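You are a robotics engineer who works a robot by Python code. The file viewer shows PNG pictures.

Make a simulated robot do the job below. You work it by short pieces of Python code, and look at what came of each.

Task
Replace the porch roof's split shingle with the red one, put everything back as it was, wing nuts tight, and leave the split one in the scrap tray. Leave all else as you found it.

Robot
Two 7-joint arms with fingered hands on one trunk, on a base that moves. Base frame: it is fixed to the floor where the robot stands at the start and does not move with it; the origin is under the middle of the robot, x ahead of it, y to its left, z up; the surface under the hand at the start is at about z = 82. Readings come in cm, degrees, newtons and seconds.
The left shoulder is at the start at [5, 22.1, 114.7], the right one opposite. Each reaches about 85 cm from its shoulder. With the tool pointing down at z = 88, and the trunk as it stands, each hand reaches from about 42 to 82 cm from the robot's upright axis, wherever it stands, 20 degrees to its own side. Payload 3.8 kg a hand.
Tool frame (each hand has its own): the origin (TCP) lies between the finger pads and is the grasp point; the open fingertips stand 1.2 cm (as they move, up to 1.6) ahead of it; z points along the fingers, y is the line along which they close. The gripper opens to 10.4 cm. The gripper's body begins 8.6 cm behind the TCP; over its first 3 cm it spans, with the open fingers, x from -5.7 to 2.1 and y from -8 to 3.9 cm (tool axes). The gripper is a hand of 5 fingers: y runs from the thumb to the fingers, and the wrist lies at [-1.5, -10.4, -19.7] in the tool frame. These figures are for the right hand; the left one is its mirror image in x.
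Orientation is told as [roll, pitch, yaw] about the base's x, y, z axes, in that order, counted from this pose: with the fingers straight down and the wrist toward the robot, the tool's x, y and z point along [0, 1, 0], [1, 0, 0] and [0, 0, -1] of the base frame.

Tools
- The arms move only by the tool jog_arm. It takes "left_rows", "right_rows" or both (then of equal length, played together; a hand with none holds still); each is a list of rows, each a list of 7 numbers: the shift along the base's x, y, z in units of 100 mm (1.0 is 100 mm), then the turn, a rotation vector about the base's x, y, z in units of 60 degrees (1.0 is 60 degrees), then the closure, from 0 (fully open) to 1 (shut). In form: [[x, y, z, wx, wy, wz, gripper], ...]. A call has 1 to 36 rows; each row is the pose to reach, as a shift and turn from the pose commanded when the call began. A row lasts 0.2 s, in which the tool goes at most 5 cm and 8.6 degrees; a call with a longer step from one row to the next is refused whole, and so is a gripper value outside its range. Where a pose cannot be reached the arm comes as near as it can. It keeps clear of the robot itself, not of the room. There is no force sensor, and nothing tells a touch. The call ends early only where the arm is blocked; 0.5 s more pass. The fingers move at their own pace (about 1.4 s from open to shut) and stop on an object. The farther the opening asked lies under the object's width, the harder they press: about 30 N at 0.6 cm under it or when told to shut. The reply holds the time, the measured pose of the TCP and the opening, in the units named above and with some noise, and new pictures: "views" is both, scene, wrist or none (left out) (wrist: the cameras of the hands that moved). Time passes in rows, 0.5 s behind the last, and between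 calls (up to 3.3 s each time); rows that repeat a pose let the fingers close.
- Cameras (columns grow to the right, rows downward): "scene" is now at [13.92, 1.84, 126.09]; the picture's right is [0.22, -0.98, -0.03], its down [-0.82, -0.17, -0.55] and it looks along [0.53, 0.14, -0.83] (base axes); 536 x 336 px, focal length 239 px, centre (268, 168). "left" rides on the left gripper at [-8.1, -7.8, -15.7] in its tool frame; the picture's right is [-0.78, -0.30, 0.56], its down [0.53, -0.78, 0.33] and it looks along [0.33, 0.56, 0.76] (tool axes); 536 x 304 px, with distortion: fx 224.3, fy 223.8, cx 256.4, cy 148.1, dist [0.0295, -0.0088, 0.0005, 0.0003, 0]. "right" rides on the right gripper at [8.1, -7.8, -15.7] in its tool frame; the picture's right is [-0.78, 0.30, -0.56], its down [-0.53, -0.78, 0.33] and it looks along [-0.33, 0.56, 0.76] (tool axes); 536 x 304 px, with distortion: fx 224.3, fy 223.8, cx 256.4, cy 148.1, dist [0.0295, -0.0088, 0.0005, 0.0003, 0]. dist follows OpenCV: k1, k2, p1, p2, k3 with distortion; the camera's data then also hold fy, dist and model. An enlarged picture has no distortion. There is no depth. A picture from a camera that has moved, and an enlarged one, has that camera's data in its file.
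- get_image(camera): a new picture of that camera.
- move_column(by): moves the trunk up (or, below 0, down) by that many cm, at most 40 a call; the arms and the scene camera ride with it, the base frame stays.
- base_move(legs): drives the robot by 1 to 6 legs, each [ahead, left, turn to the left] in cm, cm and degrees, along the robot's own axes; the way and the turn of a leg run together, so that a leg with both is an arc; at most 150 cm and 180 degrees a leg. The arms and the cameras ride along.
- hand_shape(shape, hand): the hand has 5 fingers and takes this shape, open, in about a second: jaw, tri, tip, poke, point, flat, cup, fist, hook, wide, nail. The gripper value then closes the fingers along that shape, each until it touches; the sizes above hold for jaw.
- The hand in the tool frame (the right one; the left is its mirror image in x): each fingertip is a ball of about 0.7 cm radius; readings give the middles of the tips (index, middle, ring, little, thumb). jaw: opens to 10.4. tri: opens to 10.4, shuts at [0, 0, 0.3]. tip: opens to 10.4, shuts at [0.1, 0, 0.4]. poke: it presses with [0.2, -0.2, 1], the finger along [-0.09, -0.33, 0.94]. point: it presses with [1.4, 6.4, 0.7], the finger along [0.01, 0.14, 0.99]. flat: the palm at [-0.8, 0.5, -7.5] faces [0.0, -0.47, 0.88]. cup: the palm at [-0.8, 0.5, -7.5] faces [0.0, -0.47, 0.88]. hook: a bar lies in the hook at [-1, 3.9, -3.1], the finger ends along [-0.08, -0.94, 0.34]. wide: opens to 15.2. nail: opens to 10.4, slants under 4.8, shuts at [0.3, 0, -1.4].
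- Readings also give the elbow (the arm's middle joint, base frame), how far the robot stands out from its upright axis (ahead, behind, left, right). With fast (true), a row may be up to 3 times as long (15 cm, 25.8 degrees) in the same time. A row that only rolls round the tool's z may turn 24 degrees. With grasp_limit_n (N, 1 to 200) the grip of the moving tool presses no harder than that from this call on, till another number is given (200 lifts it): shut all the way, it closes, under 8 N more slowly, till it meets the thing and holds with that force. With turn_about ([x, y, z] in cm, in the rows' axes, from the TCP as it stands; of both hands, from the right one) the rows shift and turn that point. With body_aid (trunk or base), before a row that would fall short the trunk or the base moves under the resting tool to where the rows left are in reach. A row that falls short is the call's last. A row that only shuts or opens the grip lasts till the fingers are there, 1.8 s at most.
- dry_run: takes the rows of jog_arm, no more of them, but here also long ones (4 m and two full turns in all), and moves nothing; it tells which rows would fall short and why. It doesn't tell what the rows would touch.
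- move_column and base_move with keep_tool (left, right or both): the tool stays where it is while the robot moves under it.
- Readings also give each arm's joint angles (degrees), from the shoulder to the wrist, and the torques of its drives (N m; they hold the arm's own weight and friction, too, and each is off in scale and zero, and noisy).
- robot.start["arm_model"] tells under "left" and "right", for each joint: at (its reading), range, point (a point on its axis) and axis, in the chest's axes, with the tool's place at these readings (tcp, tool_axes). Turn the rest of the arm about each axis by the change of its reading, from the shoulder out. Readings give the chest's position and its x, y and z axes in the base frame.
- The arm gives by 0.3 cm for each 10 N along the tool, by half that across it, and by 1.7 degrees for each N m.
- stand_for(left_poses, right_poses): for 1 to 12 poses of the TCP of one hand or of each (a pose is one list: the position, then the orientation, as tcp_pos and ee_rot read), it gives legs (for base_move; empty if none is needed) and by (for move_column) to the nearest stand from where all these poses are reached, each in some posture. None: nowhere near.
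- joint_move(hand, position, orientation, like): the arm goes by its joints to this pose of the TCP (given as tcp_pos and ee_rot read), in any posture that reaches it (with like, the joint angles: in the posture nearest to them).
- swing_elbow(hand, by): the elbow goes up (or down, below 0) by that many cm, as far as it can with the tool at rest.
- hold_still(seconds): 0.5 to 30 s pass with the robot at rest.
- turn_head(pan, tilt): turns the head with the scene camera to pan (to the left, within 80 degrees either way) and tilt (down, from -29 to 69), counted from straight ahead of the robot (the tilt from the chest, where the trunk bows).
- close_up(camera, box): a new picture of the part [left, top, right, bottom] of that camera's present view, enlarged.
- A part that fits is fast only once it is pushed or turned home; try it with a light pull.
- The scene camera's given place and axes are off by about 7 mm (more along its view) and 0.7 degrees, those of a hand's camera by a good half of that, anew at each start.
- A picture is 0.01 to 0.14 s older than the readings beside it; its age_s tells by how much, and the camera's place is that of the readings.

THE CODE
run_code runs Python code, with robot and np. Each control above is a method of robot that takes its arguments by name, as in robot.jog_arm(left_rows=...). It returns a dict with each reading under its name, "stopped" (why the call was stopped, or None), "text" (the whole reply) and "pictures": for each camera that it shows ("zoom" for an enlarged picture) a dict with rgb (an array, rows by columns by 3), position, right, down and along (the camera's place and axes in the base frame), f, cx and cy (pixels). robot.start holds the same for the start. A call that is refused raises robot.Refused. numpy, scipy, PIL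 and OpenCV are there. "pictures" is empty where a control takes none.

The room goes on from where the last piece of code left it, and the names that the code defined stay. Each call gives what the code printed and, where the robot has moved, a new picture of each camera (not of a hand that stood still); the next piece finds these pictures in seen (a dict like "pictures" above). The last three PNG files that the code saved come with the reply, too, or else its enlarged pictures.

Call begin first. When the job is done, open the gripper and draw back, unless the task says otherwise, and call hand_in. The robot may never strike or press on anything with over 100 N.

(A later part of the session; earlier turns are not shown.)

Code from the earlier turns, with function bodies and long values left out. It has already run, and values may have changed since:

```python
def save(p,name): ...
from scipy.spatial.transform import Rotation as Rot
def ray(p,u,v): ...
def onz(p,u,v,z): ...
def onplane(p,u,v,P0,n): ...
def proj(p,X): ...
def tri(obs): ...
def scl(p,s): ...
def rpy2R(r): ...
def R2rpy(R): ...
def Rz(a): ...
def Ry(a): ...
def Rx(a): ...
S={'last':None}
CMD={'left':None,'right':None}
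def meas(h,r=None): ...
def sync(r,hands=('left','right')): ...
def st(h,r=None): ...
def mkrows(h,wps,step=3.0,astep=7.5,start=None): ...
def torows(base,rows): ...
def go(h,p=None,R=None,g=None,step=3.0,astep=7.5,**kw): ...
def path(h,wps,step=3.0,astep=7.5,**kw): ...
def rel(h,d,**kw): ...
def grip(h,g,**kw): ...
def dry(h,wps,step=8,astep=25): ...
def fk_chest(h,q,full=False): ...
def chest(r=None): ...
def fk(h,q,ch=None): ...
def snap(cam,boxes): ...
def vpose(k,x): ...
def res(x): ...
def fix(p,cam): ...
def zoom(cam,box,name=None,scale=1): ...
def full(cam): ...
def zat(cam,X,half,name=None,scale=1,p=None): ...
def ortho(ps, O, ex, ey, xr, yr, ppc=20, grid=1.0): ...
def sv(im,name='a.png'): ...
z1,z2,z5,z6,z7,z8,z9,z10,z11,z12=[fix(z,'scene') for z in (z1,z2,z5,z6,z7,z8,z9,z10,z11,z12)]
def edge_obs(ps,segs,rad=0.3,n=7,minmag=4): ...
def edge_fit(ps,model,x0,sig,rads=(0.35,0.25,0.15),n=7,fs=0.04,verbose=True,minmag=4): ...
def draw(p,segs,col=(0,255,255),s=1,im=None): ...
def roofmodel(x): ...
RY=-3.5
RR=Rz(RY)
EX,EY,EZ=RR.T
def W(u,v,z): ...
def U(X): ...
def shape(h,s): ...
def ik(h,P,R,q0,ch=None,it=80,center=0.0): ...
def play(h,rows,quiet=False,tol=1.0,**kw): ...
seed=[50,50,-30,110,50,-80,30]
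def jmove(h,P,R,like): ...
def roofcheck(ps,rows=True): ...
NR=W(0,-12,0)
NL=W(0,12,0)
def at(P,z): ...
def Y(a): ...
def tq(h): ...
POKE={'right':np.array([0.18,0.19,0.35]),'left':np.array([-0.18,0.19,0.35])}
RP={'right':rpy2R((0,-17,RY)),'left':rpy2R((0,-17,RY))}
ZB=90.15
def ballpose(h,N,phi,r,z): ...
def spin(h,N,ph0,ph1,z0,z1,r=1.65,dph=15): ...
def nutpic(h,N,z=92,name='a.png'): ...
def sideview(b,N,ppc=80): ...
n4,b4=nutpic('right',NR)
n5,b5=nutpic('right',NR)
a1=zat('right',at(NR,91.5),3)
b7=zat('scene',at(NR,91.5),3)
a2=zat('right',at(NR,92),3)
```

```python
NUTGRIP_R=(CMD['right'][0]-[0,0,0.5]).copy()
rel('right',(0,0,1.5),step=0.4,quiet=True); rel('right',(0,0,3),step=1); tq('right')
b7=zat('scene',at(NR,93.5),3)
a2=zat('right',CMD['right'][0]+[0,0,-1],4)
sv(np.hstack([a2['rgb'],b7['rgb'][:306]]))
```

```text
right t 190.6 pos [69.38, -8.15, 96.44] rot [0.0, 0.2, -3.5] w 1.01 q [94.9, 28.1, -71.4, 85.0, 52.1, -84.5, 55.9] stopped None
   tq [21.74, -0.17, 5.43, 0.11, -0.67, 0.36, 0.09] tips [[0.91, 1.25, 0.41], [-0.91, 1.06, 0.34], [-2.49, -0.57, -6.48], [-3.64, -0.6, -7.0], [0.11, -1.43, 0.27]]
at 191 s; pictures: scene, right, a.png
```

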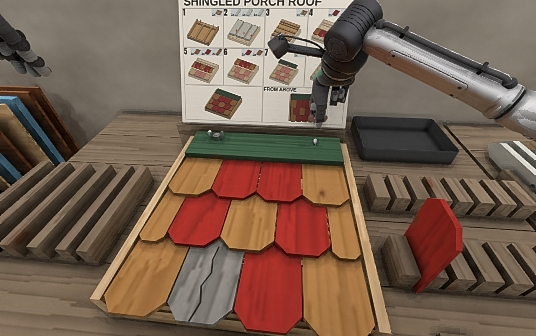

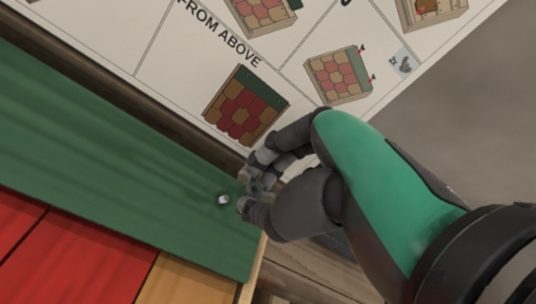

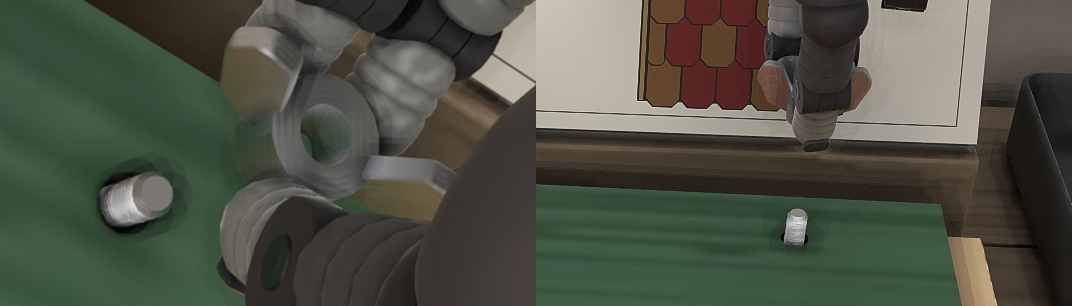

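```python
def base_to(x,y,hd=0,**kw):
    bx,by,bh=S['last']['robot x, y, heading']; d=Rz(-bh)@np.array([x-bx,y-by,0])
    r=robot.base_move(legs=[[float(d[0]),float(d[1]),float(hd-bh)]],**kw); sync(r); print('base',r['robot x, y, heading'],r['stopped'],r['text'].split('time:')[0]); return r
def toolcam(p,h,r=None):
    # same picture with the camera expressed in the tool frame (nominal mount + calibration)
    sx=1 if h=='right' else -1
    P,R=meas(h,r); q=dict(p); q['position']=R.T@(np.array(p['position'])-P)
    for k in ('right','down','along'): q[k]=R.T@np.array(p[k])
    return q
a2t=toolcam(a2,'right'); print(a2t['position'],a2t['along'])
print('hub top centre in tool',onz(a2t,326,134,-0.3), 'stud top',U(tri([(a2,155,192),(b7,798-536,214)])[0]))
go('right',(66,-14,104),None)
base_to(-15,0)
path('right',[((31.2,-25.8,104),Y(0)),((31.2,-25.8,89),None)])
c1=zat('right',(31,-26,85),5); c2=zat('scene',(31,-28,85),6)
sv(np.hstack([c1['rgb'],c2['rgb'][:306]]))
```

```text
[  8.23  -7.63 -15.98] [-0.35  0.55  0.76]
hub top centre in tool [-0.1   0.22 -0.3 ] stud top [  0.19 -12.08  91.3 ]
right t 192.0 pos [66.09, -14.16, 103.99] rot [0.1, 0.2, -3.5] w 1.17 q [98.8, 38.0, -64.7, 93.8, 58.8, -92.3, 51.5] stopped None
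base [-15.08, -0.36, 0.3] None 
right t 196.8 pos [31.35, -25.79, 88.84] rot [0.1, 0.1, -0.1] w 1.21 q [70.6, 81.9, -61.5, 133.7, 55.8, -69.1, 56.4] stopped None
at 197 s; pictures: scene, right, left, a.png
```

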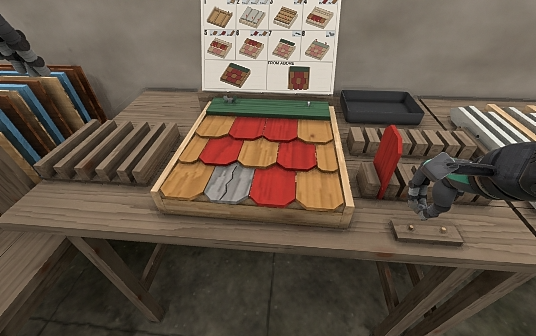

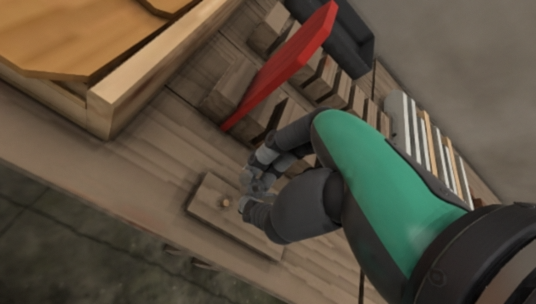

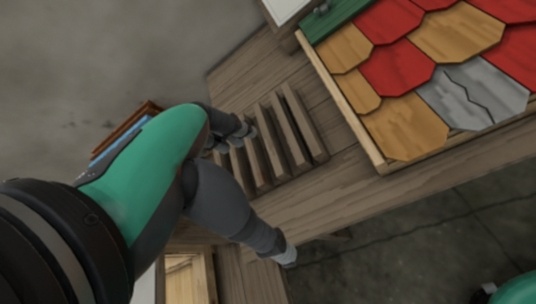

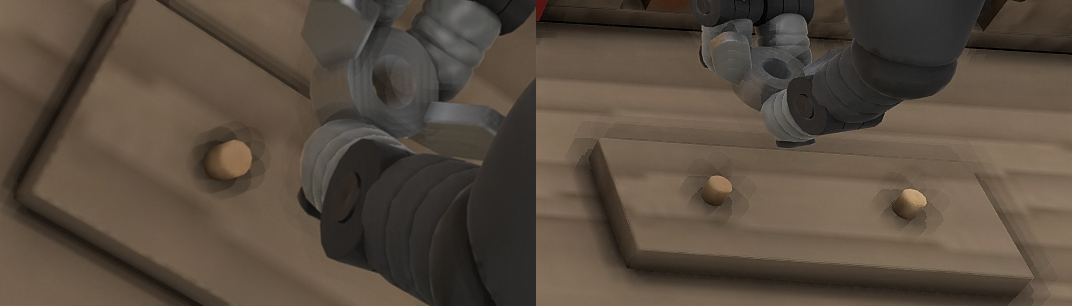

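```python
pin1,e1=tri([(c1,235,158),(c2,719-536,184)]); hub,e2=tri([(c1,393,80),(c2,775-536,68)])
pin2=onz(c2,913-536,197,pin1[2]); print(pin1,e1,hub,e2,pin2, 'board top',tri([(c1,33,190),(c2,637-536,252)]))
P,R=meas('right'); print('hub in tool',R.T@(hub-P))
d=pin1-hub; rel('right',(d[0],d[1],85.6-hub[2]),step=1)
c1=zat('right',(31,-26,85),4); c2=zat('scene',(31,-27,85),4)
sv(np.hstack([c1['rgb'],c2['rgb'][:306]]))
```

```text
[ 31.08 -25.86  83.87] [0.05, 0.05] [ 31.64 -25.81  89.06] [0.05, 0.05] [ 30.84 -31.84  83.87] board top (array([ 29.12, -22.88,  82.81]), [0.02, 0.02])
hub in tool [-0.02  0.29 -0.22]
right t 198.3 pos [30.93, -25.64, 85.44] rot [0.1, 0.1, -0.1] w 1.21 q [66.4, 82.5, -64.2, 134.1, 49.8, -65.1, 59.2] stopped None
at 198 s; pictures: scene, right, a.png
```

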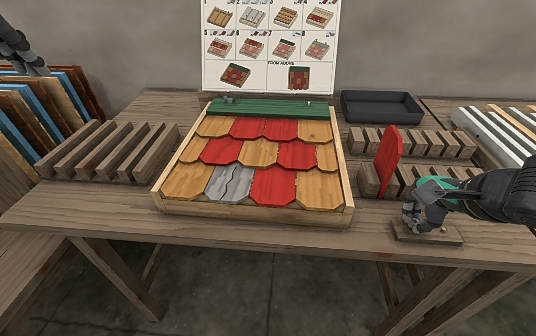

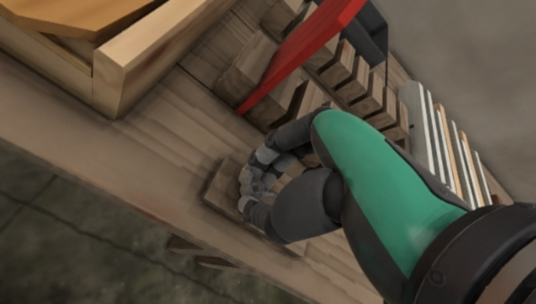

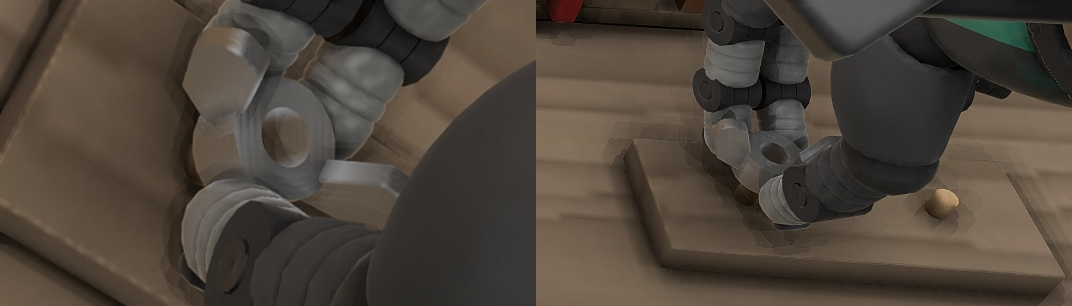

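```python
hub,e2=tri([(c1,288,137),(c2,774-536,155)]); print(hub,e2, onz(c2,944-536,198,pin1[2]))
for i in range(3):
    r=robot.hold_still(seconds=0.5); print(r['right_tcp_pos'])
d=pin1-hub; rel('right',(d[0],d[1],0)); rel('right',(0,0,-0.9),step=0.3); tq('right')
c1=zat('right',(31,-26,85),4); c2=zat('scene',(31,-27,85),4)
sv(np.hstack([c1['rgb'],c2['rgb'][:306]]))
```

```text
[ 31.43 -26.23  84.99] [0.02, 0.02] [ 30.79 -31.77  83.87]
[30.95, -25.64, 85.47]
[30.95, -25.64, 85.47]
[30.95, -25.64, 85.47]
right t 200.8 pos [30.51, -25.33, 85.32] rot [0.1, 0.1, -0.1] w 1.21 q [66.2, 82.5, -64.2, 135.0, 49.3, -65.6, 60.0] stopped None
right t 201.9 pos [30.64, -25.54, 84.65] rot [0.0, -0.1, -0.2] w 1.25 q [65.3, 82.2, -64.8, 134.6, 47.7, -64.7, 60.5] stopped None
   tq [7.73, 3.76, 3.65, 0.68, -0.15, 0.34, 0.08] tips [[0.92, 1.08, 0.27], [-0.89, 1.12, 0.35], [-2.49, -0.57, -6.48], [-3.64, -0.6, -7.0], [0.01, -1.36, 0.21]]
at 202 s; pictures: scene, right, a.png
```

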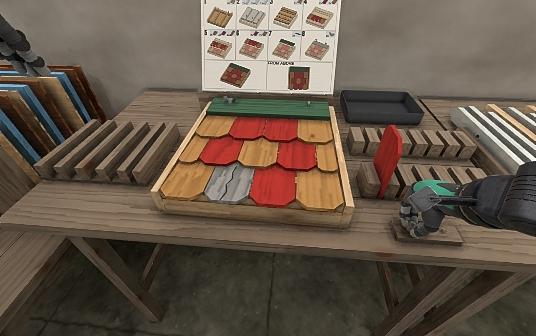

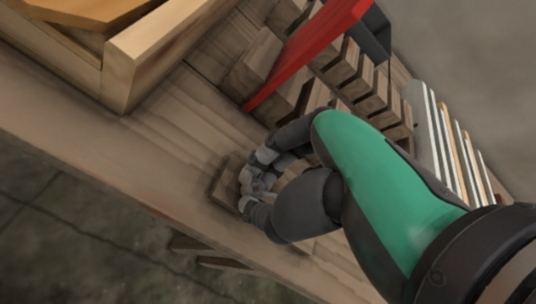

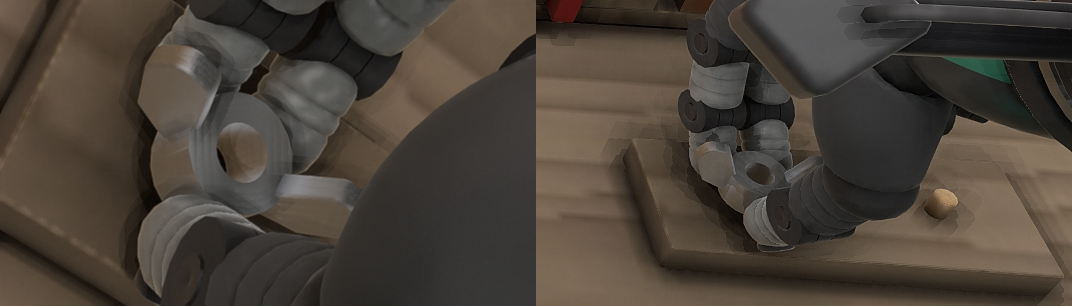

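```python
ct=toolcam(c1,'right'); print('hub in tool now',onz(ct,241,152,-0.3))
P,R=meas('right'); print('hub world',P+R@onz(ct,241,152,-0.3),'scene ray at same z',onz(c2,760-536,175,P[2]+0.3),'pin',pin1)
c3=zat('right',P,2.0); c4=zat('scene',P,2)
sv(np.hstack([c3['rgb'],c4['rgb'][:306]]))
```

```text
hub in tool now [-0.04  0.16 -0.3 ]
hub world [ 30.8  -25.58  84.95] scene ray at same z [ 30.67 -25.49  84.95] pin [ 31.08 -25.86  83.87]
at 202 s; pictures: a.png
```

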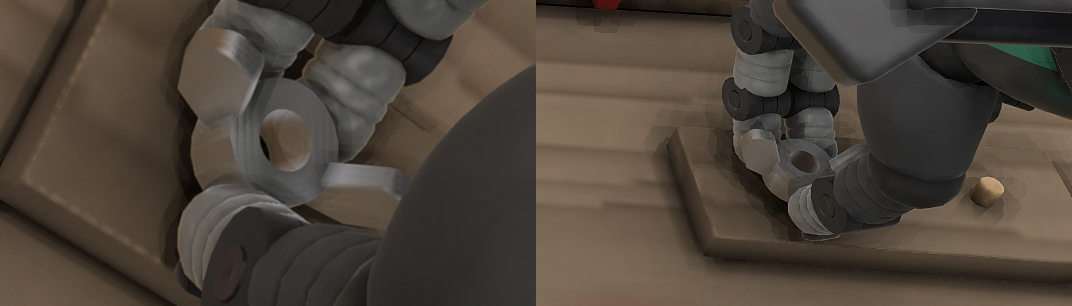

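```python
def servo(h,P,R=None,n=3,tol=0.07,axes=(1,1,1)):
    for i in range(n):
        pm,Rm=meas(h); d=(np.array(P)-pm)*np.array(axes)
        dR=np.eye(3) if R is None else R@Rm.T
        if np.abs(d).max()<tol and np.degrees(Rot.from_matrix(dR).magnitude())<0.25: break
        go(h,CMD[h][0]+0.85*d,dR@CMD[h][1],quiet=True)
    st(h)
rel('right',(0,0,0.6),step=0.3)
servo('right',(31.12-0.18,-25.85+0.04,85.2))
for i in range(4): rel('right',(0,0,-0.33))
tq('right')
P,R=meas('right'); c3=zat('right',P,2.0); c4=zat('scene',P,2)
sv(np.hstack([c3['rgb'],c4['rgb'][:306]]))
```

```text
right t 202.7 pos [30.67, -25.5, 85.05] rot [0.1, 0.1, -0.2] w 1.15 q [65.7, 82.4, -64.3, 134.8, 48.7, -65.2, 60.1] stopped None
right t 204.6 pos [31.06, -25.84, 85.21] rot [0.2, 0.1, -0.2] w 1.17 q [65.7, 82.4, -64.1, 133.7, 49.3, -64.7, 59.1] stopped None
right t 205.2 pos [31.11, -25.82, 84.78] rot [0.2, 0.1, -0.2] w 1.17 q [65.3, 82.3, -64.3, 133.6, 48.7, -64.3, 59.4] stopped None
right t 205.7 pos [30.95, -25.92, 84.45] rot [0.2, 0.1, -0.2] w 1.17 q [64.9, 82.3, -64.6, 133.6, 48.1, -63.9, 59.7] stopped None
right t 206.3 pos [30.94, -25.73, 84.37] rot [0.2, 0.1, -0.1] w 1.16 q [67.9, 82.0, -68.5, 133.2, 47.5, -63.4, 60.2] stopped None
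right t 206.9 pos [30.95, -25.7, 84.36] rot [0.2, 0.0, -0.1] w 1.22 q [67.8, 81.9, -68.5, 133.1, 47.4, -63.3, 60.2] stopped None
   tq [5.61, 3.07, 2.31, -0.32, -0.01, -0.1, -0.07] tips [[0.87, 1.07, 0.34], [-0.9, 0.93, 0.31], [-2.49, -0.57, -6.48], [-3.64, -0.6, -7.0], [-0.09, -1.35, 0.17]]
at 207 s; pictures: scene, right, a.png
```

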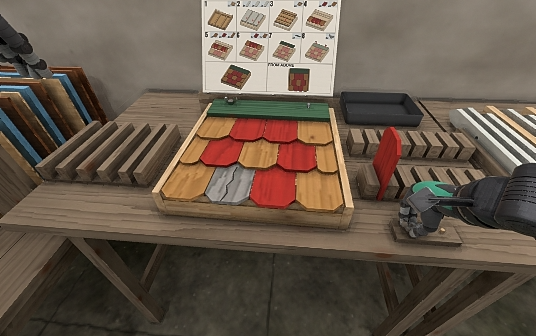

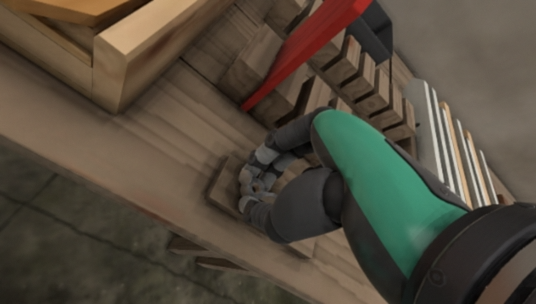

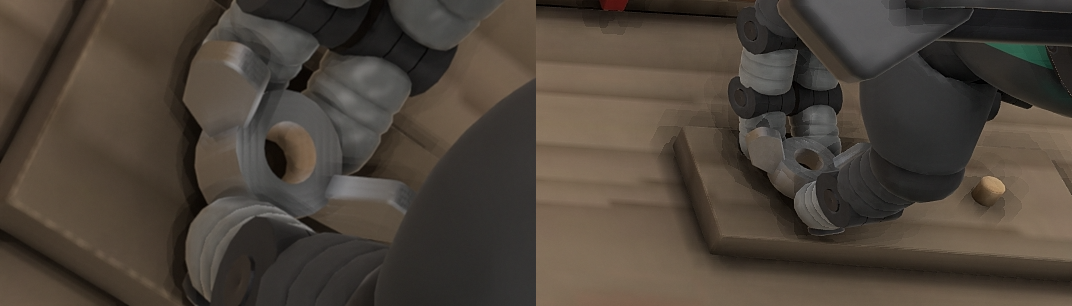

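```python
rel('right',(0,0,0.45)); grip('right',0.7); rel('right',(0,0,5),step=1.2)
c3=zat('right',(31,-26,84),3.5); c4=zat('scene',(31,-27,84),2)
sv(np.hstack([c3['rgb'],c4['rgb'][:306]]))
```

```text
right t 207.5 pos [30.97, -25.77, 84.37] rot [0.2, 0.2, -0.1] w 1.23 q [67.9, 82.2, -68.3, 133.2, 47.8, -63.4, 60.1] stopped None
right t 209.1 pos [30.83, -25.79, 84.32] rot [0.1, 0.1, -0.2] w 3.49 q [67.8, 82.2, -68.4, 133.3, 47.6, -63.3, 60.2] stopped None
right t 210.5 pos [30.98, -25.84, 89.36] rot [0.1, 0.1, -0.2] w 3.4 q [72.2, 83.0, -63.2, 134.6, 56.3, -68.8, 56.6] stopped None
at 211 s; pictures: scene, right, a.png
```

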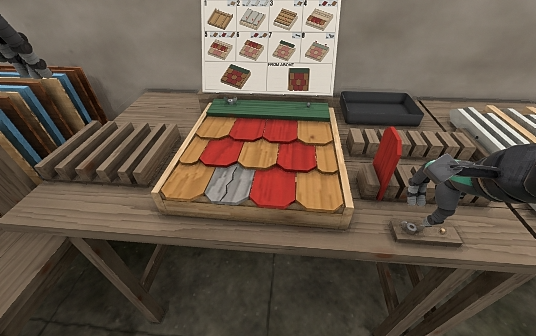

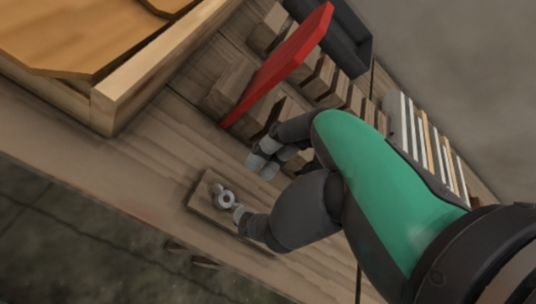

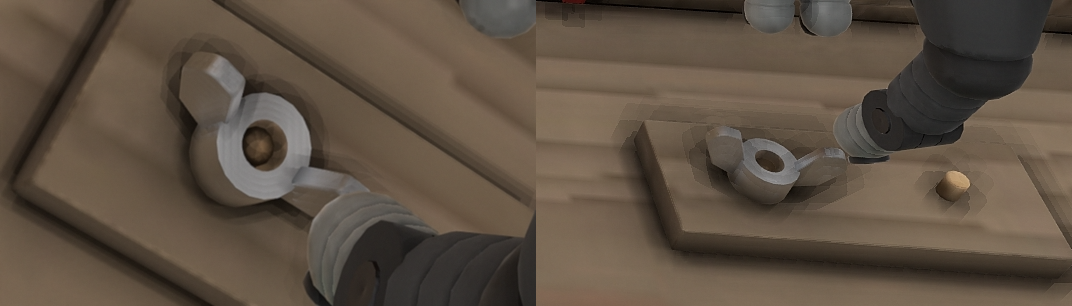

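```python
path('right',[((31,-26,106),None)]); go('right',(33,-30,110),Y(10))
base_to(5,0)
r=shape('left','tri')
q,e=ik('left',at(NL,97),Y(RY),S['last']['left_joint angles']); print(q,e)
path('left',[((60,22,104),Y(RY),0.68),(at(NL,97),None,None)]); tq('left')
m1=zat('left',at(NL,92),3); bL=zat('scene',at(NL,91.5),3)
sv(np.hstack([ortho(m1,at(NL,91.35),EX,EY,(-2.5,2.5),(-2.5,2.5),ppc=70),sideview(bL,NL,70)]))
```

```text
right t 212.2 pos [31.09, -26.03, 106.03] rot [0.2, 0.1, -0.2] w 3.39 q [91.6, 74.4, -50.2, 126.2, 77.6, -92.4, 47.8] stopped None
right t 213.3 pos [33.21, -29.94, 110.06] rot [0.0, 0.2, 10.0] w 3.39 q [93.5, 74.3, -46.6, 114.1, 85.1, -91.5, 27.6] stopped None
base [5.16, -0.48, -0.2] None 
[ 80.63  32.68 -49.45  85.39  46.65 -85.82  33.63] 0.0009390296668000696
left t 219.6 pos [70.8, 15.79, 96.95] rot [0.2, -0.1, -3.5] w 3.29 q [81.5, 33.3, -50.6, 85.8, 47.4, -85.6, 34.3] stopped None
   tq [17.36, 2.11, 6.96, 2.68, -0.48, 0.73, 0.08] tips [[-0.93, 2.3, 0.42], [0.89, 2.36, 0.39], [2.55, -0.74, -5.5], [3.75, -0.81, -6.24], [0.01, -2.49, 0.28]]
at 220 s; pictures: scene, right, left, a.png
```

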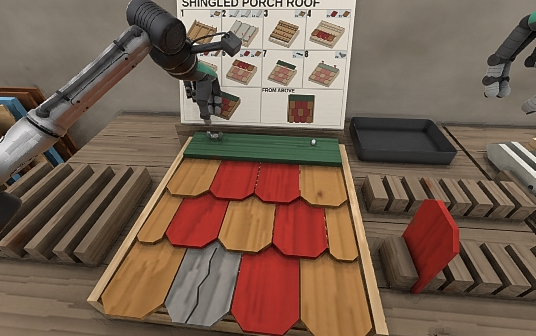

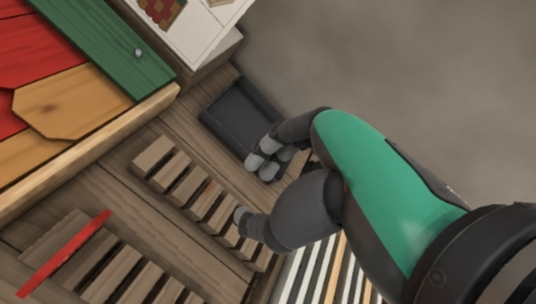

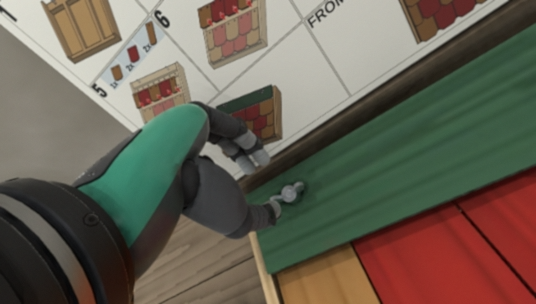

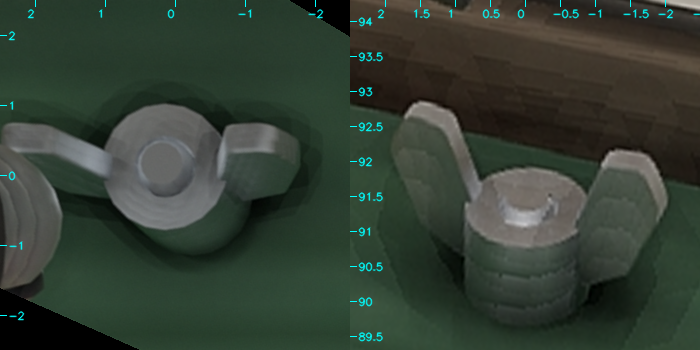

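```python
NLl=NL+0.1*EX+0.1*EY
path('left',[(at(NLl,94),Y(RY),0.68),(at(NLl,91.55),None,None)],step=1.0); tq('left')
grip('left',1.0,grasp_limit_n=25); tq('left')
ims=[]
for a in (20,38,52):
    go('left',None,Y(RY+a),astep=4); tq('left')
    ims.append(ortho(zat('left',at(NL,91.5),3),at(NL,92),EX,EY,(-3,3),(-3,3),ppc=56))
sv(np.hstack(ims))
```

```text
left t 221.4 pos [70.91, 15.9, 91.47] rot [0.0, 0.0, -3.3] w 3.29 q [75.5, 34.5, -51.7, 86.9, 44.4, -80.2, 35.4] stopped None
   tq [17.07, 1.36, 6.64, 2.48, -0.48, 0.7, 0.06] tips [[-0.93, 2.3, 0.42], [0.89, 2.36, 0.39], [2.55, -0.74, -5.5], [3.75, -0.81, -6.24], [0.01, -2.49, 0.28]]
left t 223.2 pos [70.84, 15.89, 91.49] rot [0.0, 0.0, -3.3] w 0.81 q [75.4, 34.6, -51.7, 87.0, 44.4, -80.2, 35.5] stopped None
   tq [18.34, 1.28, 7.24, 3.45, -0.33, 1.2, 0.14] tips [[-0.9, 1.22, 0.36], [0.93, 0.96, 0.26], [2.49, -0.74, -6.01], [3.6, -0.85, -6.62], [0.16, -1.1, 0.32]]
left t 224.7 pos [70.81, 16.18, 91.69] rot [0.3, 0.1, 16.4] w 0.51 q [76.7, 30.1, -53.3, 85.7, 34.0, -90.6, 54.7] stopped None
   tq [18.15, -2.01, 6.3, 3.82, -0.02, 1.55, 0.41] tips [[-1.17, 1.11, 0.23], [0.52, 1.03, 0.38], [2.51, -0.44, -6.69], [3.69, -0.6, -6.9], [0.43, -0.91, 0.23]]
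left t 226.1 pos [70.78, 15.97, 91.99] rot [0.0, -0.4, 34.3] w 0.48 q [79.1, 24.9, -55.3, 81.3, 27.7, -100.1, 70.0] stopped None
   tq [14.97, -1.59, 3.92, 1.96, -0.12, 1.37, 0.31] tips [[-0.67, 0.85, 0.22], [1.02, 0.31, 0.05], [2.51, -0.44, -6.69], [3.69, -0.6, -6.9], [-0.23, -0.37, 0.16]]
left t 227.4 pos [70.64, 15.98, 92.0] rot [0.0, -0.3, 48.3] w 0.45 q [80.5, 19.6, -55.4, 75.1, 23.5, -107.4, 80.2] stopped None
   tq [15.91, -0.72, 3.73, 2.01, -0.21, 1.41, 0.24] tips [[-0.57, 0.84, 0.26], [1.02, 0.31, 0.05], [2.51, -0.44, -6.69], [3.69, -0.6, -6.9], [-0.23, -0.37, 0.16]]
at 227 s; pictures: scene, left, a.png
```

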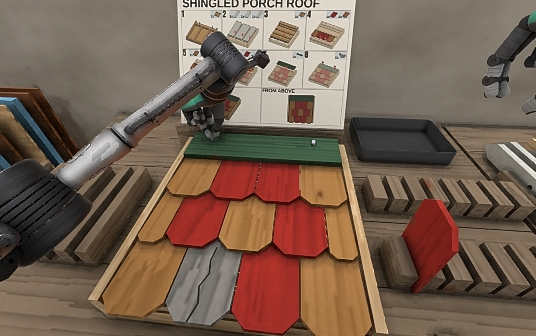

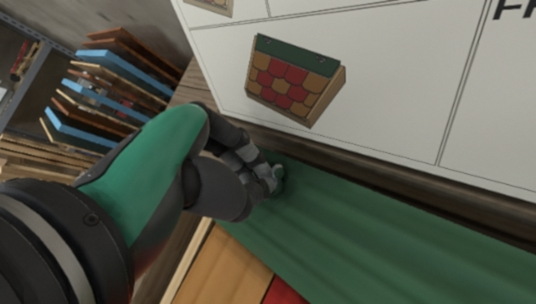

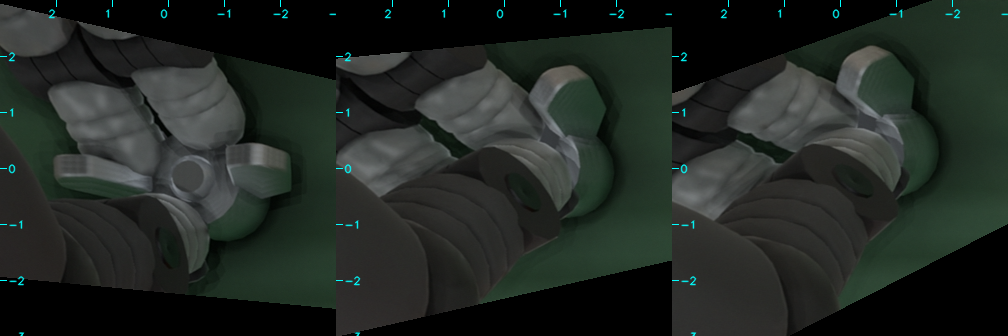

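```python
grip('left',0.7); go('left',at(NL,96),None,step=1.5,quiet=True); go('left',at(NL,99)+[-3,0,0],Y(RY),quiet=True)
shape('left','poke'); r=robot.hold_still(seconds=0.6); S['last']=r; tq('left')
spin('left',NLl,85,125+720,ZB+1.85,ZB+2.1,dph=20)
m2,bL2=nutpic('left',NL)
sv(np.hstack([sideview(x,NL,70) for x in (bL,bL2)]+[ortho(m2,at(NL,91.6),EX,EY,(-2.5,2.5),(-2.5,2.5),ppc=70)]))
```

```text
left t 228.7 pos [70.94, 15.91, 91.57] rot [0.1, -0.2, 48.3] w 3.22 q [80.4, 19.4, -55.5, 74.6, 23.5, -107.0, 80.3] stopped None
   tq [16.75, 1.41, 6.59, 2.34, -0.41, 0.64, 0.07] tips [[-0.32, 0.07, 0.27], [0.86, -0.43, -4.73], [2.54, -0.72, -5.52], [3.64, -0.85, -6.24], [-0.62, -0.3, -4.06]]
left t 244.2 pos [69.79, 17.4, 92.53] rot [0.0, -16.9, -3.4] w 0.02 q [64.6, 44.7, -48.0, 104.4, 31.6, -68.5, 44.1] stopped None
   tq [15.39, 2.75, 7.29, 2.66, -0.55, 0.66, -0.01] tips [[-0.33, 0.09, 0.27], [0.86, -0.43, -4.73], [2.54, -0.72, -5.52], [3.64, -0.85, -6.24], [-0.61, -0.43, -4.12]]
at 246 s; pictures: scene, left, a.png
```

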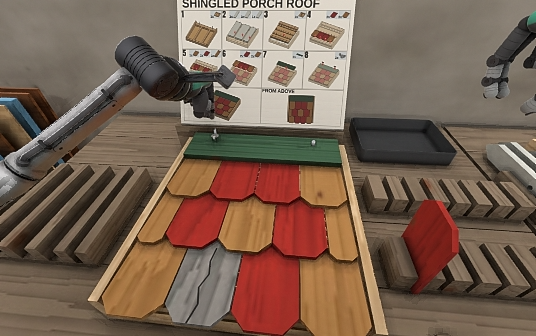

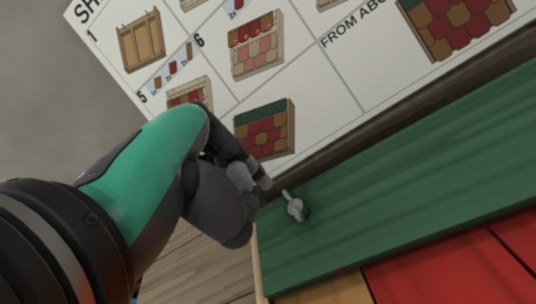

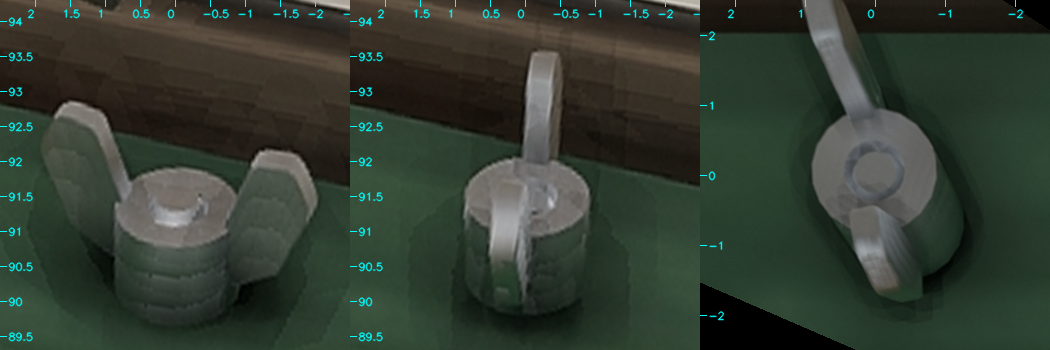

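```python
POKE['left']=np.array([-0.32,0.07,0.27]); POKE['right']=np.array([0.25,0.07,0.28])
spin('left',NLl+0.05*EX,120,242+360,ZB+1.9,ZB+2.05,r=1.55,dph=15)
m2,bL3=nutpic('left',NL)
sv(np.hstack([sideview(x,NL,70) for x in (bL2,bL3)]+[ortho(m2,at(NL,91.7),EX,EY,(-2.5,2.5),(-2.5,2.5),ppc=70)]))
```

```text
left t 254.5 pos [69.7, 14.44, 92.57] rot [-0.2, -16.9, -3.6] w 0.02 q [65.8, 40.8, -49.6, 103.7, 29.4, -70.7, 45.7] stopped None
   tq [16.37, 4.73, 8.79, 0.68, -2.23, 0.76, 0.02] tips [[-0.45, -0.91, -0.13], [0.86, -0.43, -4.73], [2.54, -0.72, -5.52], [3.64, -0.85, -6.24], [-0.61, -0.45, -4.12]]
at 257 s; pictures: scene, a.png
```

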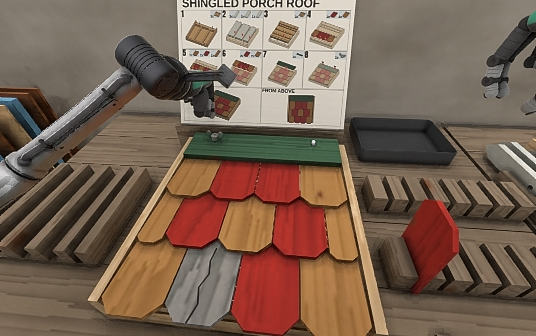

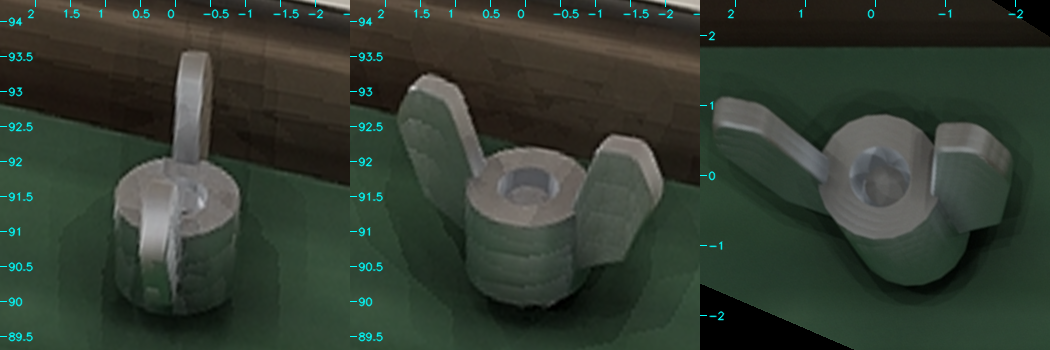

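```python
def force(h,dt,q,ch=None,w=(0.1,0.1,0.2,0.3,1,1,1)):
    p,Rr,pts,axs=fk(h,q,ch); J=np.cross(axs,p-pts)/100; w=np.array(w)
    return -np.linalg.lstsq(J*w[:,None],np.array(dt)*w,rcond=None)[0]
print(force('left',np.array([16.37,4.73,8.79,0.68,-2.23,0.76,0.02])-[16,1.9,7.1,2.5,-0.55,0.66,0],[65.8,40.8,-49.6,103.7,29.4,-70.7,45.7]))
tq('left'); t0=np.array(S['last']['left_joint torques'])
N=NLl+0.05*EX; z=ZB+2.1; h='left'
path(h,[(ballpose(h,N,20,1.6,z+3),RP[h]),(ballpose(h,N,20,1.6,z),None)],step=1.5,quiet=True)
ims=[]; ph=20
for k in range(6):
    play(h,[(ballpose(h,N,ph+15*i,1.6,z),RP[h],0) for i in range(1,5)],quiet=True); ph+=60; r=S['last']
    print(ph,r['left_fingertips'][0],force(h,np.array(r['left_joint torques'])-t0,r['left_joint angles']))
    ims.append(zat('scene',at(NL,92.5),2)['rgb'][40:300,90:446])
sv(np.vstack([np.hstack(ims[:3]),np.hstack(ims[3:])]))
```

```text
[-6.59 -4.1  -1.54]
   tq [15.95, 2.42, 6.82, 2.49, -0.61, 0.81, 0.03] tips [[-0.22, 0.16, 0.26], [0.86, -0.43, -4.73], [2.54, -0.72, -5.52], [3.64, -0.85, -6.24], [-0.69, -0.47, -4.05]]
80 [-0.27, 0.1, 0.25] [ 3.95 -0.75 -0.01]
140 [-0.18, 0.11, 0.25] [ 4.    0.97 -1.02]
200 [-0.27, -0.33, 0.2] [ 1.15  1.85 -0.95]
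260 [-0.18, 0.04, 0.36] [-1.61 -0.41 -1.16]
320 [-0.29, 0.12, 0.34] [-0.31 -2.49 -1.34]
380 [-0.18, 0.3, 0.4] [ 2.03 -1.84 -0.71]
at 266 s; pictures: scene, left, a.png
```

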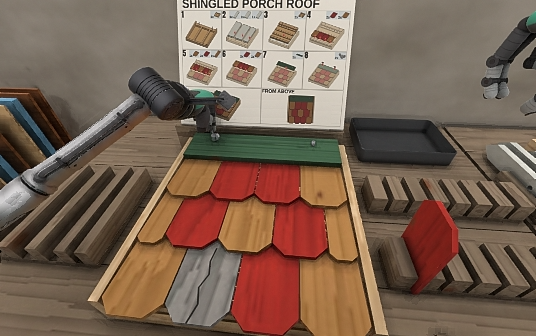

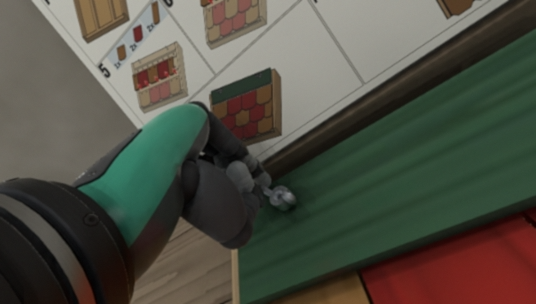

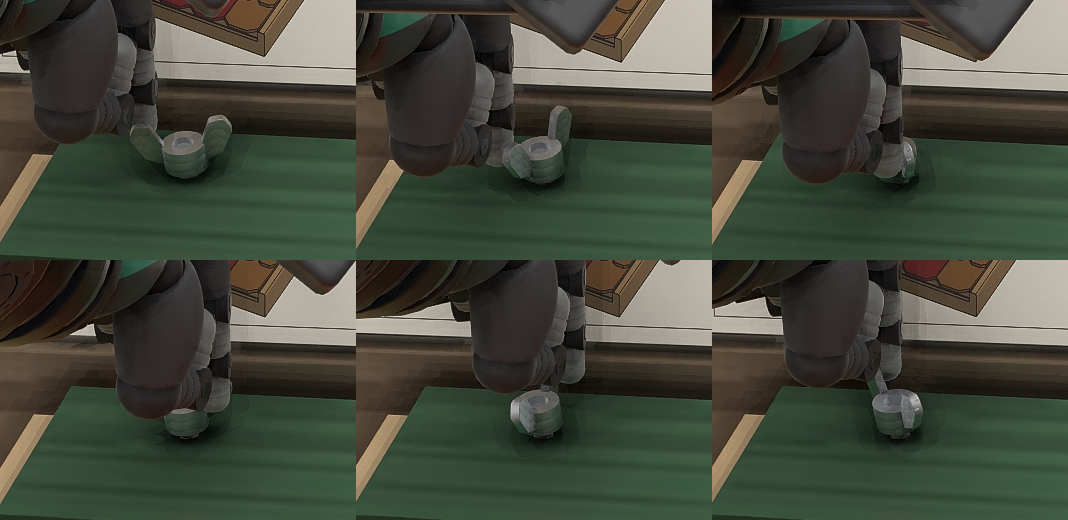

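```python
N=NLl
n=39; play(h,[(ballpose(h,N,380+15*i,1.65,ZB+2.15+0.15*i/n),RP[h],0) for i in range(1,n+1)]); tq(h)
path(h,[(ballpose(h,N,940,1.65,ZB+2.3),None),(ballpose(h,N,940,1.65,ZB+5.3),None),(at(NL,98)+[-1,0,0],Y(RY))],step=1.0,quiet=True)
shape('left','tri'); go('left',at(NLl,97),None,0.7)
m2,bL4=nutpic('left',NL)
sv(np.hstack([sideview(x,NL,70) for x in (bL3,bL4)]+[ortho(m2,at(NL,91.85),EX,EY,(-2.5,2.5),(-2.5,2.5),ppc=70)]))
```

```text
left t 275.2 pos [70.03, 14.69, 92.69] rot [-0.1, -17.0, -3.4] w 0.02 q [66.2, 40.7, -49.5, 103.4, 29.4, -71.0, 45.5] stopped None
   tq [15.7, 2.6, 7.22, 2.92, -0.56, 0.78, 0.0] tips [[-0.29, 0.01, 0.3], [0.86, -0.43, -4.73], [2.54, -0.72, -5.52], [3.64, -0.85, -6.24], [-0.69, -0.47, -4.05]]
left t 278.8 pos [70.93, 15.92, 97.1] rot [0.1, 0.1, -3.5] w 5.9 q [79.8, 31.8, -47.4, 85.1, 45.3, -86.9, 32.4] stopped None
at 279 s; pictures: scene, left, a.png
```

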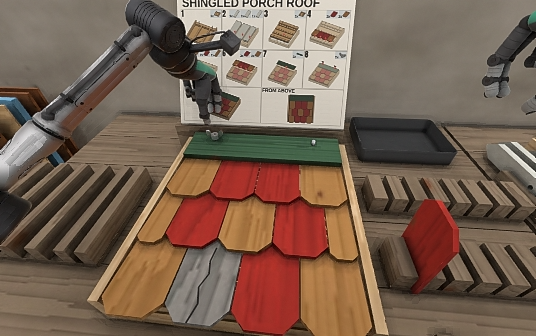

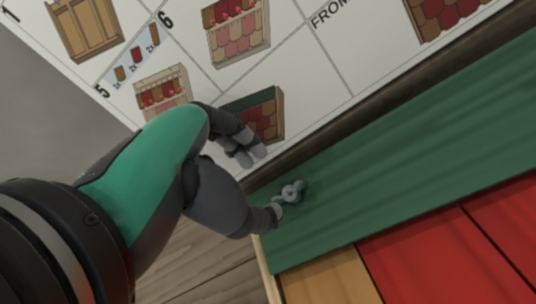

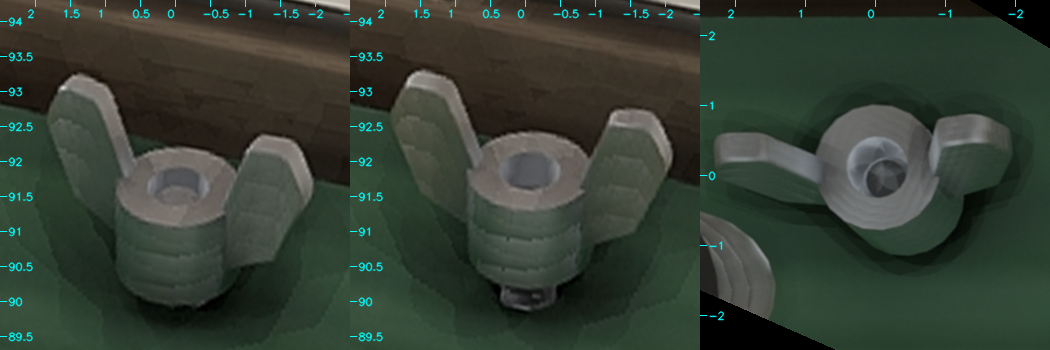

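```python
go('left',at(NLl,91.6),None,step=1.2); 
grip('left',1.0,grasp_limit_n=8); tq('left'); NUTGRIP_L=meas('left')[0]
rel('left',(0,0,0.6),step=0.3); tq('left')
a1=zat('left',CMD['left'][0],2)
sv(a1['rgb'])
```

```text
left t 280.8 pos [70.93, 15.79, 91.54] rot [0.1, 0.1, -3.5] w 3.14 q [74.4, 33.4, -49.7, 86.6, 43.2, -81.1, 34.4] stopped None
left t 282.2 pos [70.93, 15.81, 91.56] rot [0.1, 0.1, -3.5] w 1.09 q [74.4, 33.4, -49.7, 86.6, 43.2, -81.1, 34.3] stopped None
   tq [16.92, 2.34, 6.34, 3.56, -0.31, 0.65, 0.11] tips [[-0.93, 1.26, 0.45], [0.9, 1.12, 0.46], [2.52, -0.71, -5.65], [3.7, -0.79, -6.19], [0.04, -1.4, 0.3]]
left t 283.1 pos [70.9, 15.85, 92.32] rot [0.1, 0.1, -3.5] w 0.93 q [75.0, 33.2, -49.4, 86.4, 43.5, -81.8, 34.1] stopped None
   tq [17.94, 1.56, 6.64, 3.01, -0.43, 0.63, 0.12] tips [[-0.86, 1.33, 0.46], [0.93, 0.95, 0.46], [2.5, -0.6, -6.43], [3.72, -0.63, -6.99], [0.04, -1.4, 0.3]]
at 283 s; pictures: scene, left, a.png
```

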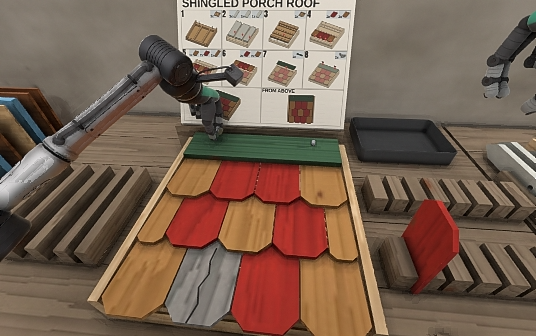

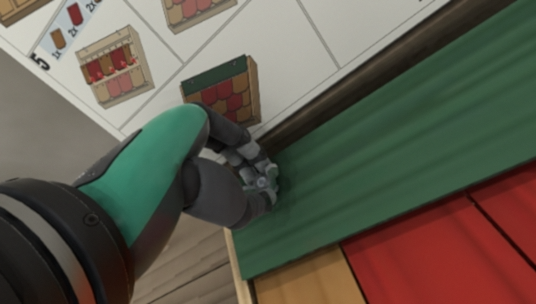

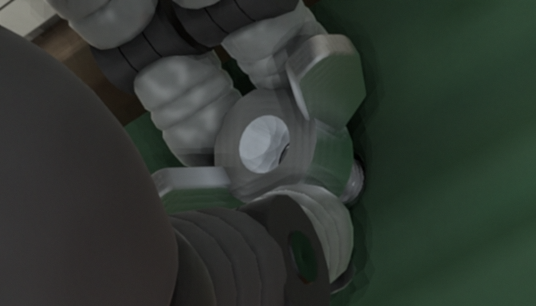

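```python
rel('left',(0,0,1.2),step=0.4,quiet=True); rel('left',(0,0,3),step=1,quiet=True)
a1=zat('left',CMD['left'][0],2); print('hub in tool',onz(toolcam(a1,'left'),265,143,-0.3))
path('left',[((68,24,98),None),((71,38,96),None),((71,38,86),None)]); print(S['last']['left_elbow'])
for z in (84.0,83.6,83.3,83.0):
    go('left',(71,38,z),step=0.7); tq('left')
sv(np.hstack([a1['rgb'],zat('left',CMD['left'][0],3)['rgb']]))
```

```text
hub in tool [-0.14 -0.   -0.3 ]
left t 287.9 pos [70.9, 37.92, 85.98] rot [0.1, 0.1, -3.5] w 0.89 q [63.6, 51.9, -39.4, 75.8, 58.2, -65.3, 8.0] stopped None
[28.36, 43.65, 100.51]
left t 288.9 pos [70.86, 37.95, 84.12] rot [0.1, 0.1, -3.5] w 0.89 q [61.7, 51.6, -39.6, 75.0, 57.8, -63.0, 7.8] stopped None
   tq [15.04, 6.84, 6.95, 3.93, -0.08, 0.84, 0.09] tips [[-0.78, 1.22, 0.46], [0.93, 0.95, 0.46], [2.55, -0.42, -6.64], [3.68, -0.51, -7.09], [0.04, -1.4, 0.3]]
left t 289.5 pos [71.05, 37.9, 83.77] rot [0.1, 0.1, -3.5] w 0.89 q [61.5, 51.4, -39.6, 74.8, 57.7, -62.6, 7.7] stopped None
   tq [15.54, 6.22, 6.78, 3.39, -0.09, 0.8, 0.08] tips [[-0.78, 1.22, 0.46], [0.93, 0.95, 0.46], [2.55, -0.42, -6.64], [3.68, -0.51, -7.09], [0.04, -1.4, 0.3]]
left t 290.0 pos [71.0, 37.97, 83.43] rot [0.1, 0.1, -3.5] w 0.89 q [61.2, 51.4, -39.7, 74.7, 57.6, -62.2, 7.7] stopped None
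   tq [16.22, 6.36, 6.59, 3.06, -0.09, 0.79, 0.04] tips [[-0.78, 1.22, 0.46], [0.93, 0.95, 0.46], [2.55, -0.42, -6.64], [3.68, -0.51, -7.09], [0.04, -1.4, 0.3]]
left t 290.6 pos [70.97, 38.02, 83.2] rot [0.1, 0.0, -3.5] w 0.89 q [60.9, 51.4, -39.7, 74.8, 57.5, -61.9, 7.8] stopped None
   tq [14.59, 6.39, 6.23, 2.5, -0.07, 0.58, 0.06] tips [[-0.78, 1.22, 0.46], [0.93, 0.95, 0.46], [2.55, -0.42, -6.64], [3.68, -0.51, -7.09], [0.04, -1.4, 0.3]]
at 291 s; pictures: scene, left, a.png
```

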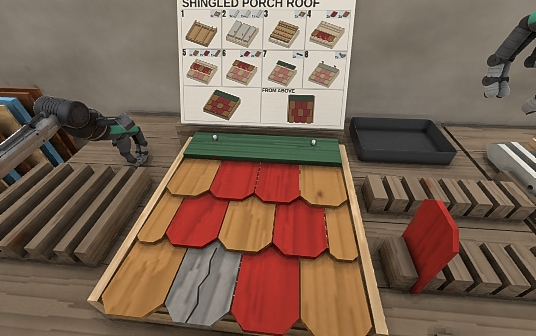

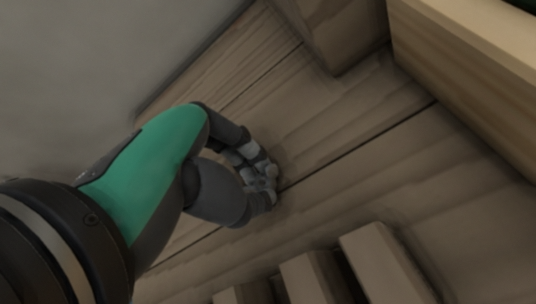

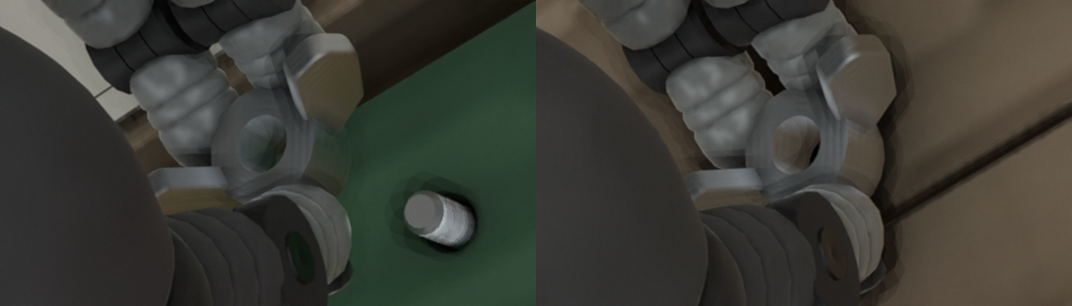

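```python
grip('left',0.72); rel('left',(0,0,5),step=1.2,quiet=True)
a1=zat('left',(71,38,83),3); 
path('left',[((69,36,100),None),(W(-2,4,101),Y(RY),0.0)])
g1=zat('left',W(2,-2,90),9); g2=zat('scene',W(2,0,90),10)
sv(a1['rgb'],'a.png'); sv(np.hstack([g1['rgb'],g2['rgb'][:306]]),'b.png')
```

```text
left t 292.3 pos [70.99, 37.96, 83.11] rot [0.1, 0.1, -3.5] w 3.15 q [60.8, 51.4, -39.7, 74.8, 57.5, -61.9, 7.8] stopped None
left t 297.8 pos [68.4, 7.84, 101.08] rot [0.1, 0.0, -3.5] w 10.32 q [85.1, 23.2, -50.1, 86.9, 43.4, -94.7, 40.7] stopped None
at 298 s; pictures: scene, left, a.png, b.png
```

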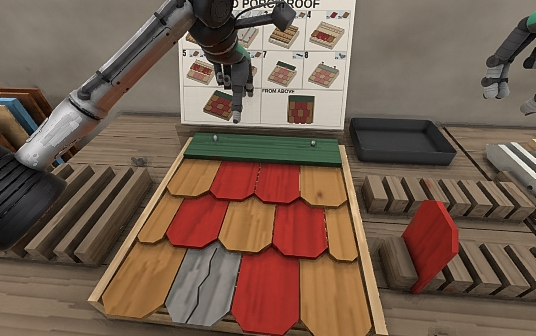

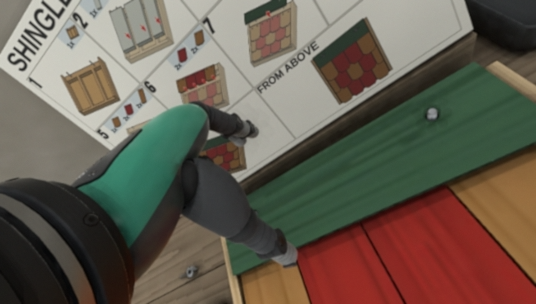

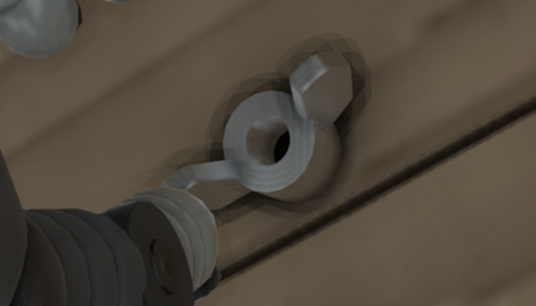

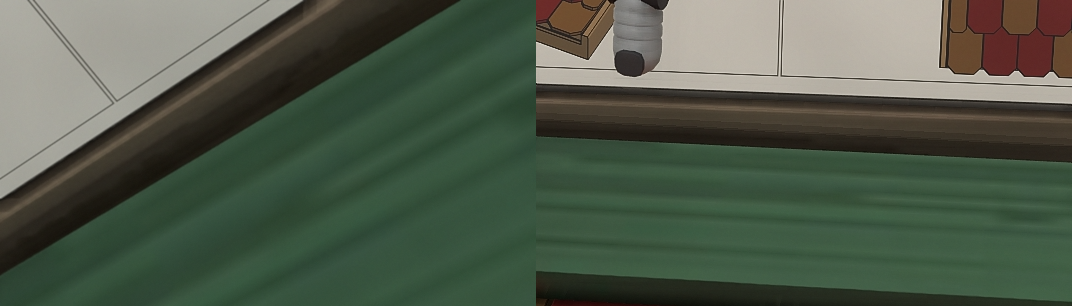

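```python
def linetri(obs):
    A=[];B=[]
    for p,a,b in obs:
        o,d1=ray(p,*a); _,d2=ray(p,*b); n=np.cross(d1,d2); n/=np.linalg.norm(n); nu=n@RR; A.append([nu[0],nu[2]]); B.append(nu@U(o))
    return np.linalg.lstsq(np.array(A),np.array(B),rcond=None)[0]
print('sheet edge',linetri([(g1,(0,200),(305,0)),(g2,(0,85),(535,102))]))
print('stand band',linetri([(g1,(0,226),(348,0)),(g2,(0,103),(535,121))]))
print('ridge back',linetri([(g1,(0,275),(455,0)),(g2,(0,137),(535,162))]))
print(U(tri([(z8,22,250),(z9,502,74)])[0]),U(tri([(z8,991,321),(z10,681,52)])[0]))
shape('left','jaw'); go('left',W(-8,6,104),Y(-88),0.05); tq('left')
P=CMD['left'][0]; s=zat('scene',P+[0,0,3],11)
sv(ortho(s,P,EZ,EY,(-3,11),(-9,9),ppc=35))
```

```text
sheet edge [ 5.26 91.57]
stand band [ 4.67 91.02]
ridge back [ 3.27 90.03]
[ 4.29 24.   90.94] [  5.27 -19.76  90.98]
left t 301.7 pos [62.53, 10.19, 104.0] rot [0.1, -0.2, -88.0] w 10.04 q [86.6, 24.8, -38.4, 71.8, 89.2, -101.9, -44.5] stopped None
   tq [18.4, 0.68, 4.95, 2.89, 0.48, 0.54, 0.13] tips [[-0.69, 5.5, 0.45], [1.15, 5.61, 0.4], [2.78, 5.68, 0.04], [4.15, 5.13, -1.64], [-0.02, -5.67, 0.21]]
at 302 s; pictures: scene, left, a.png
```

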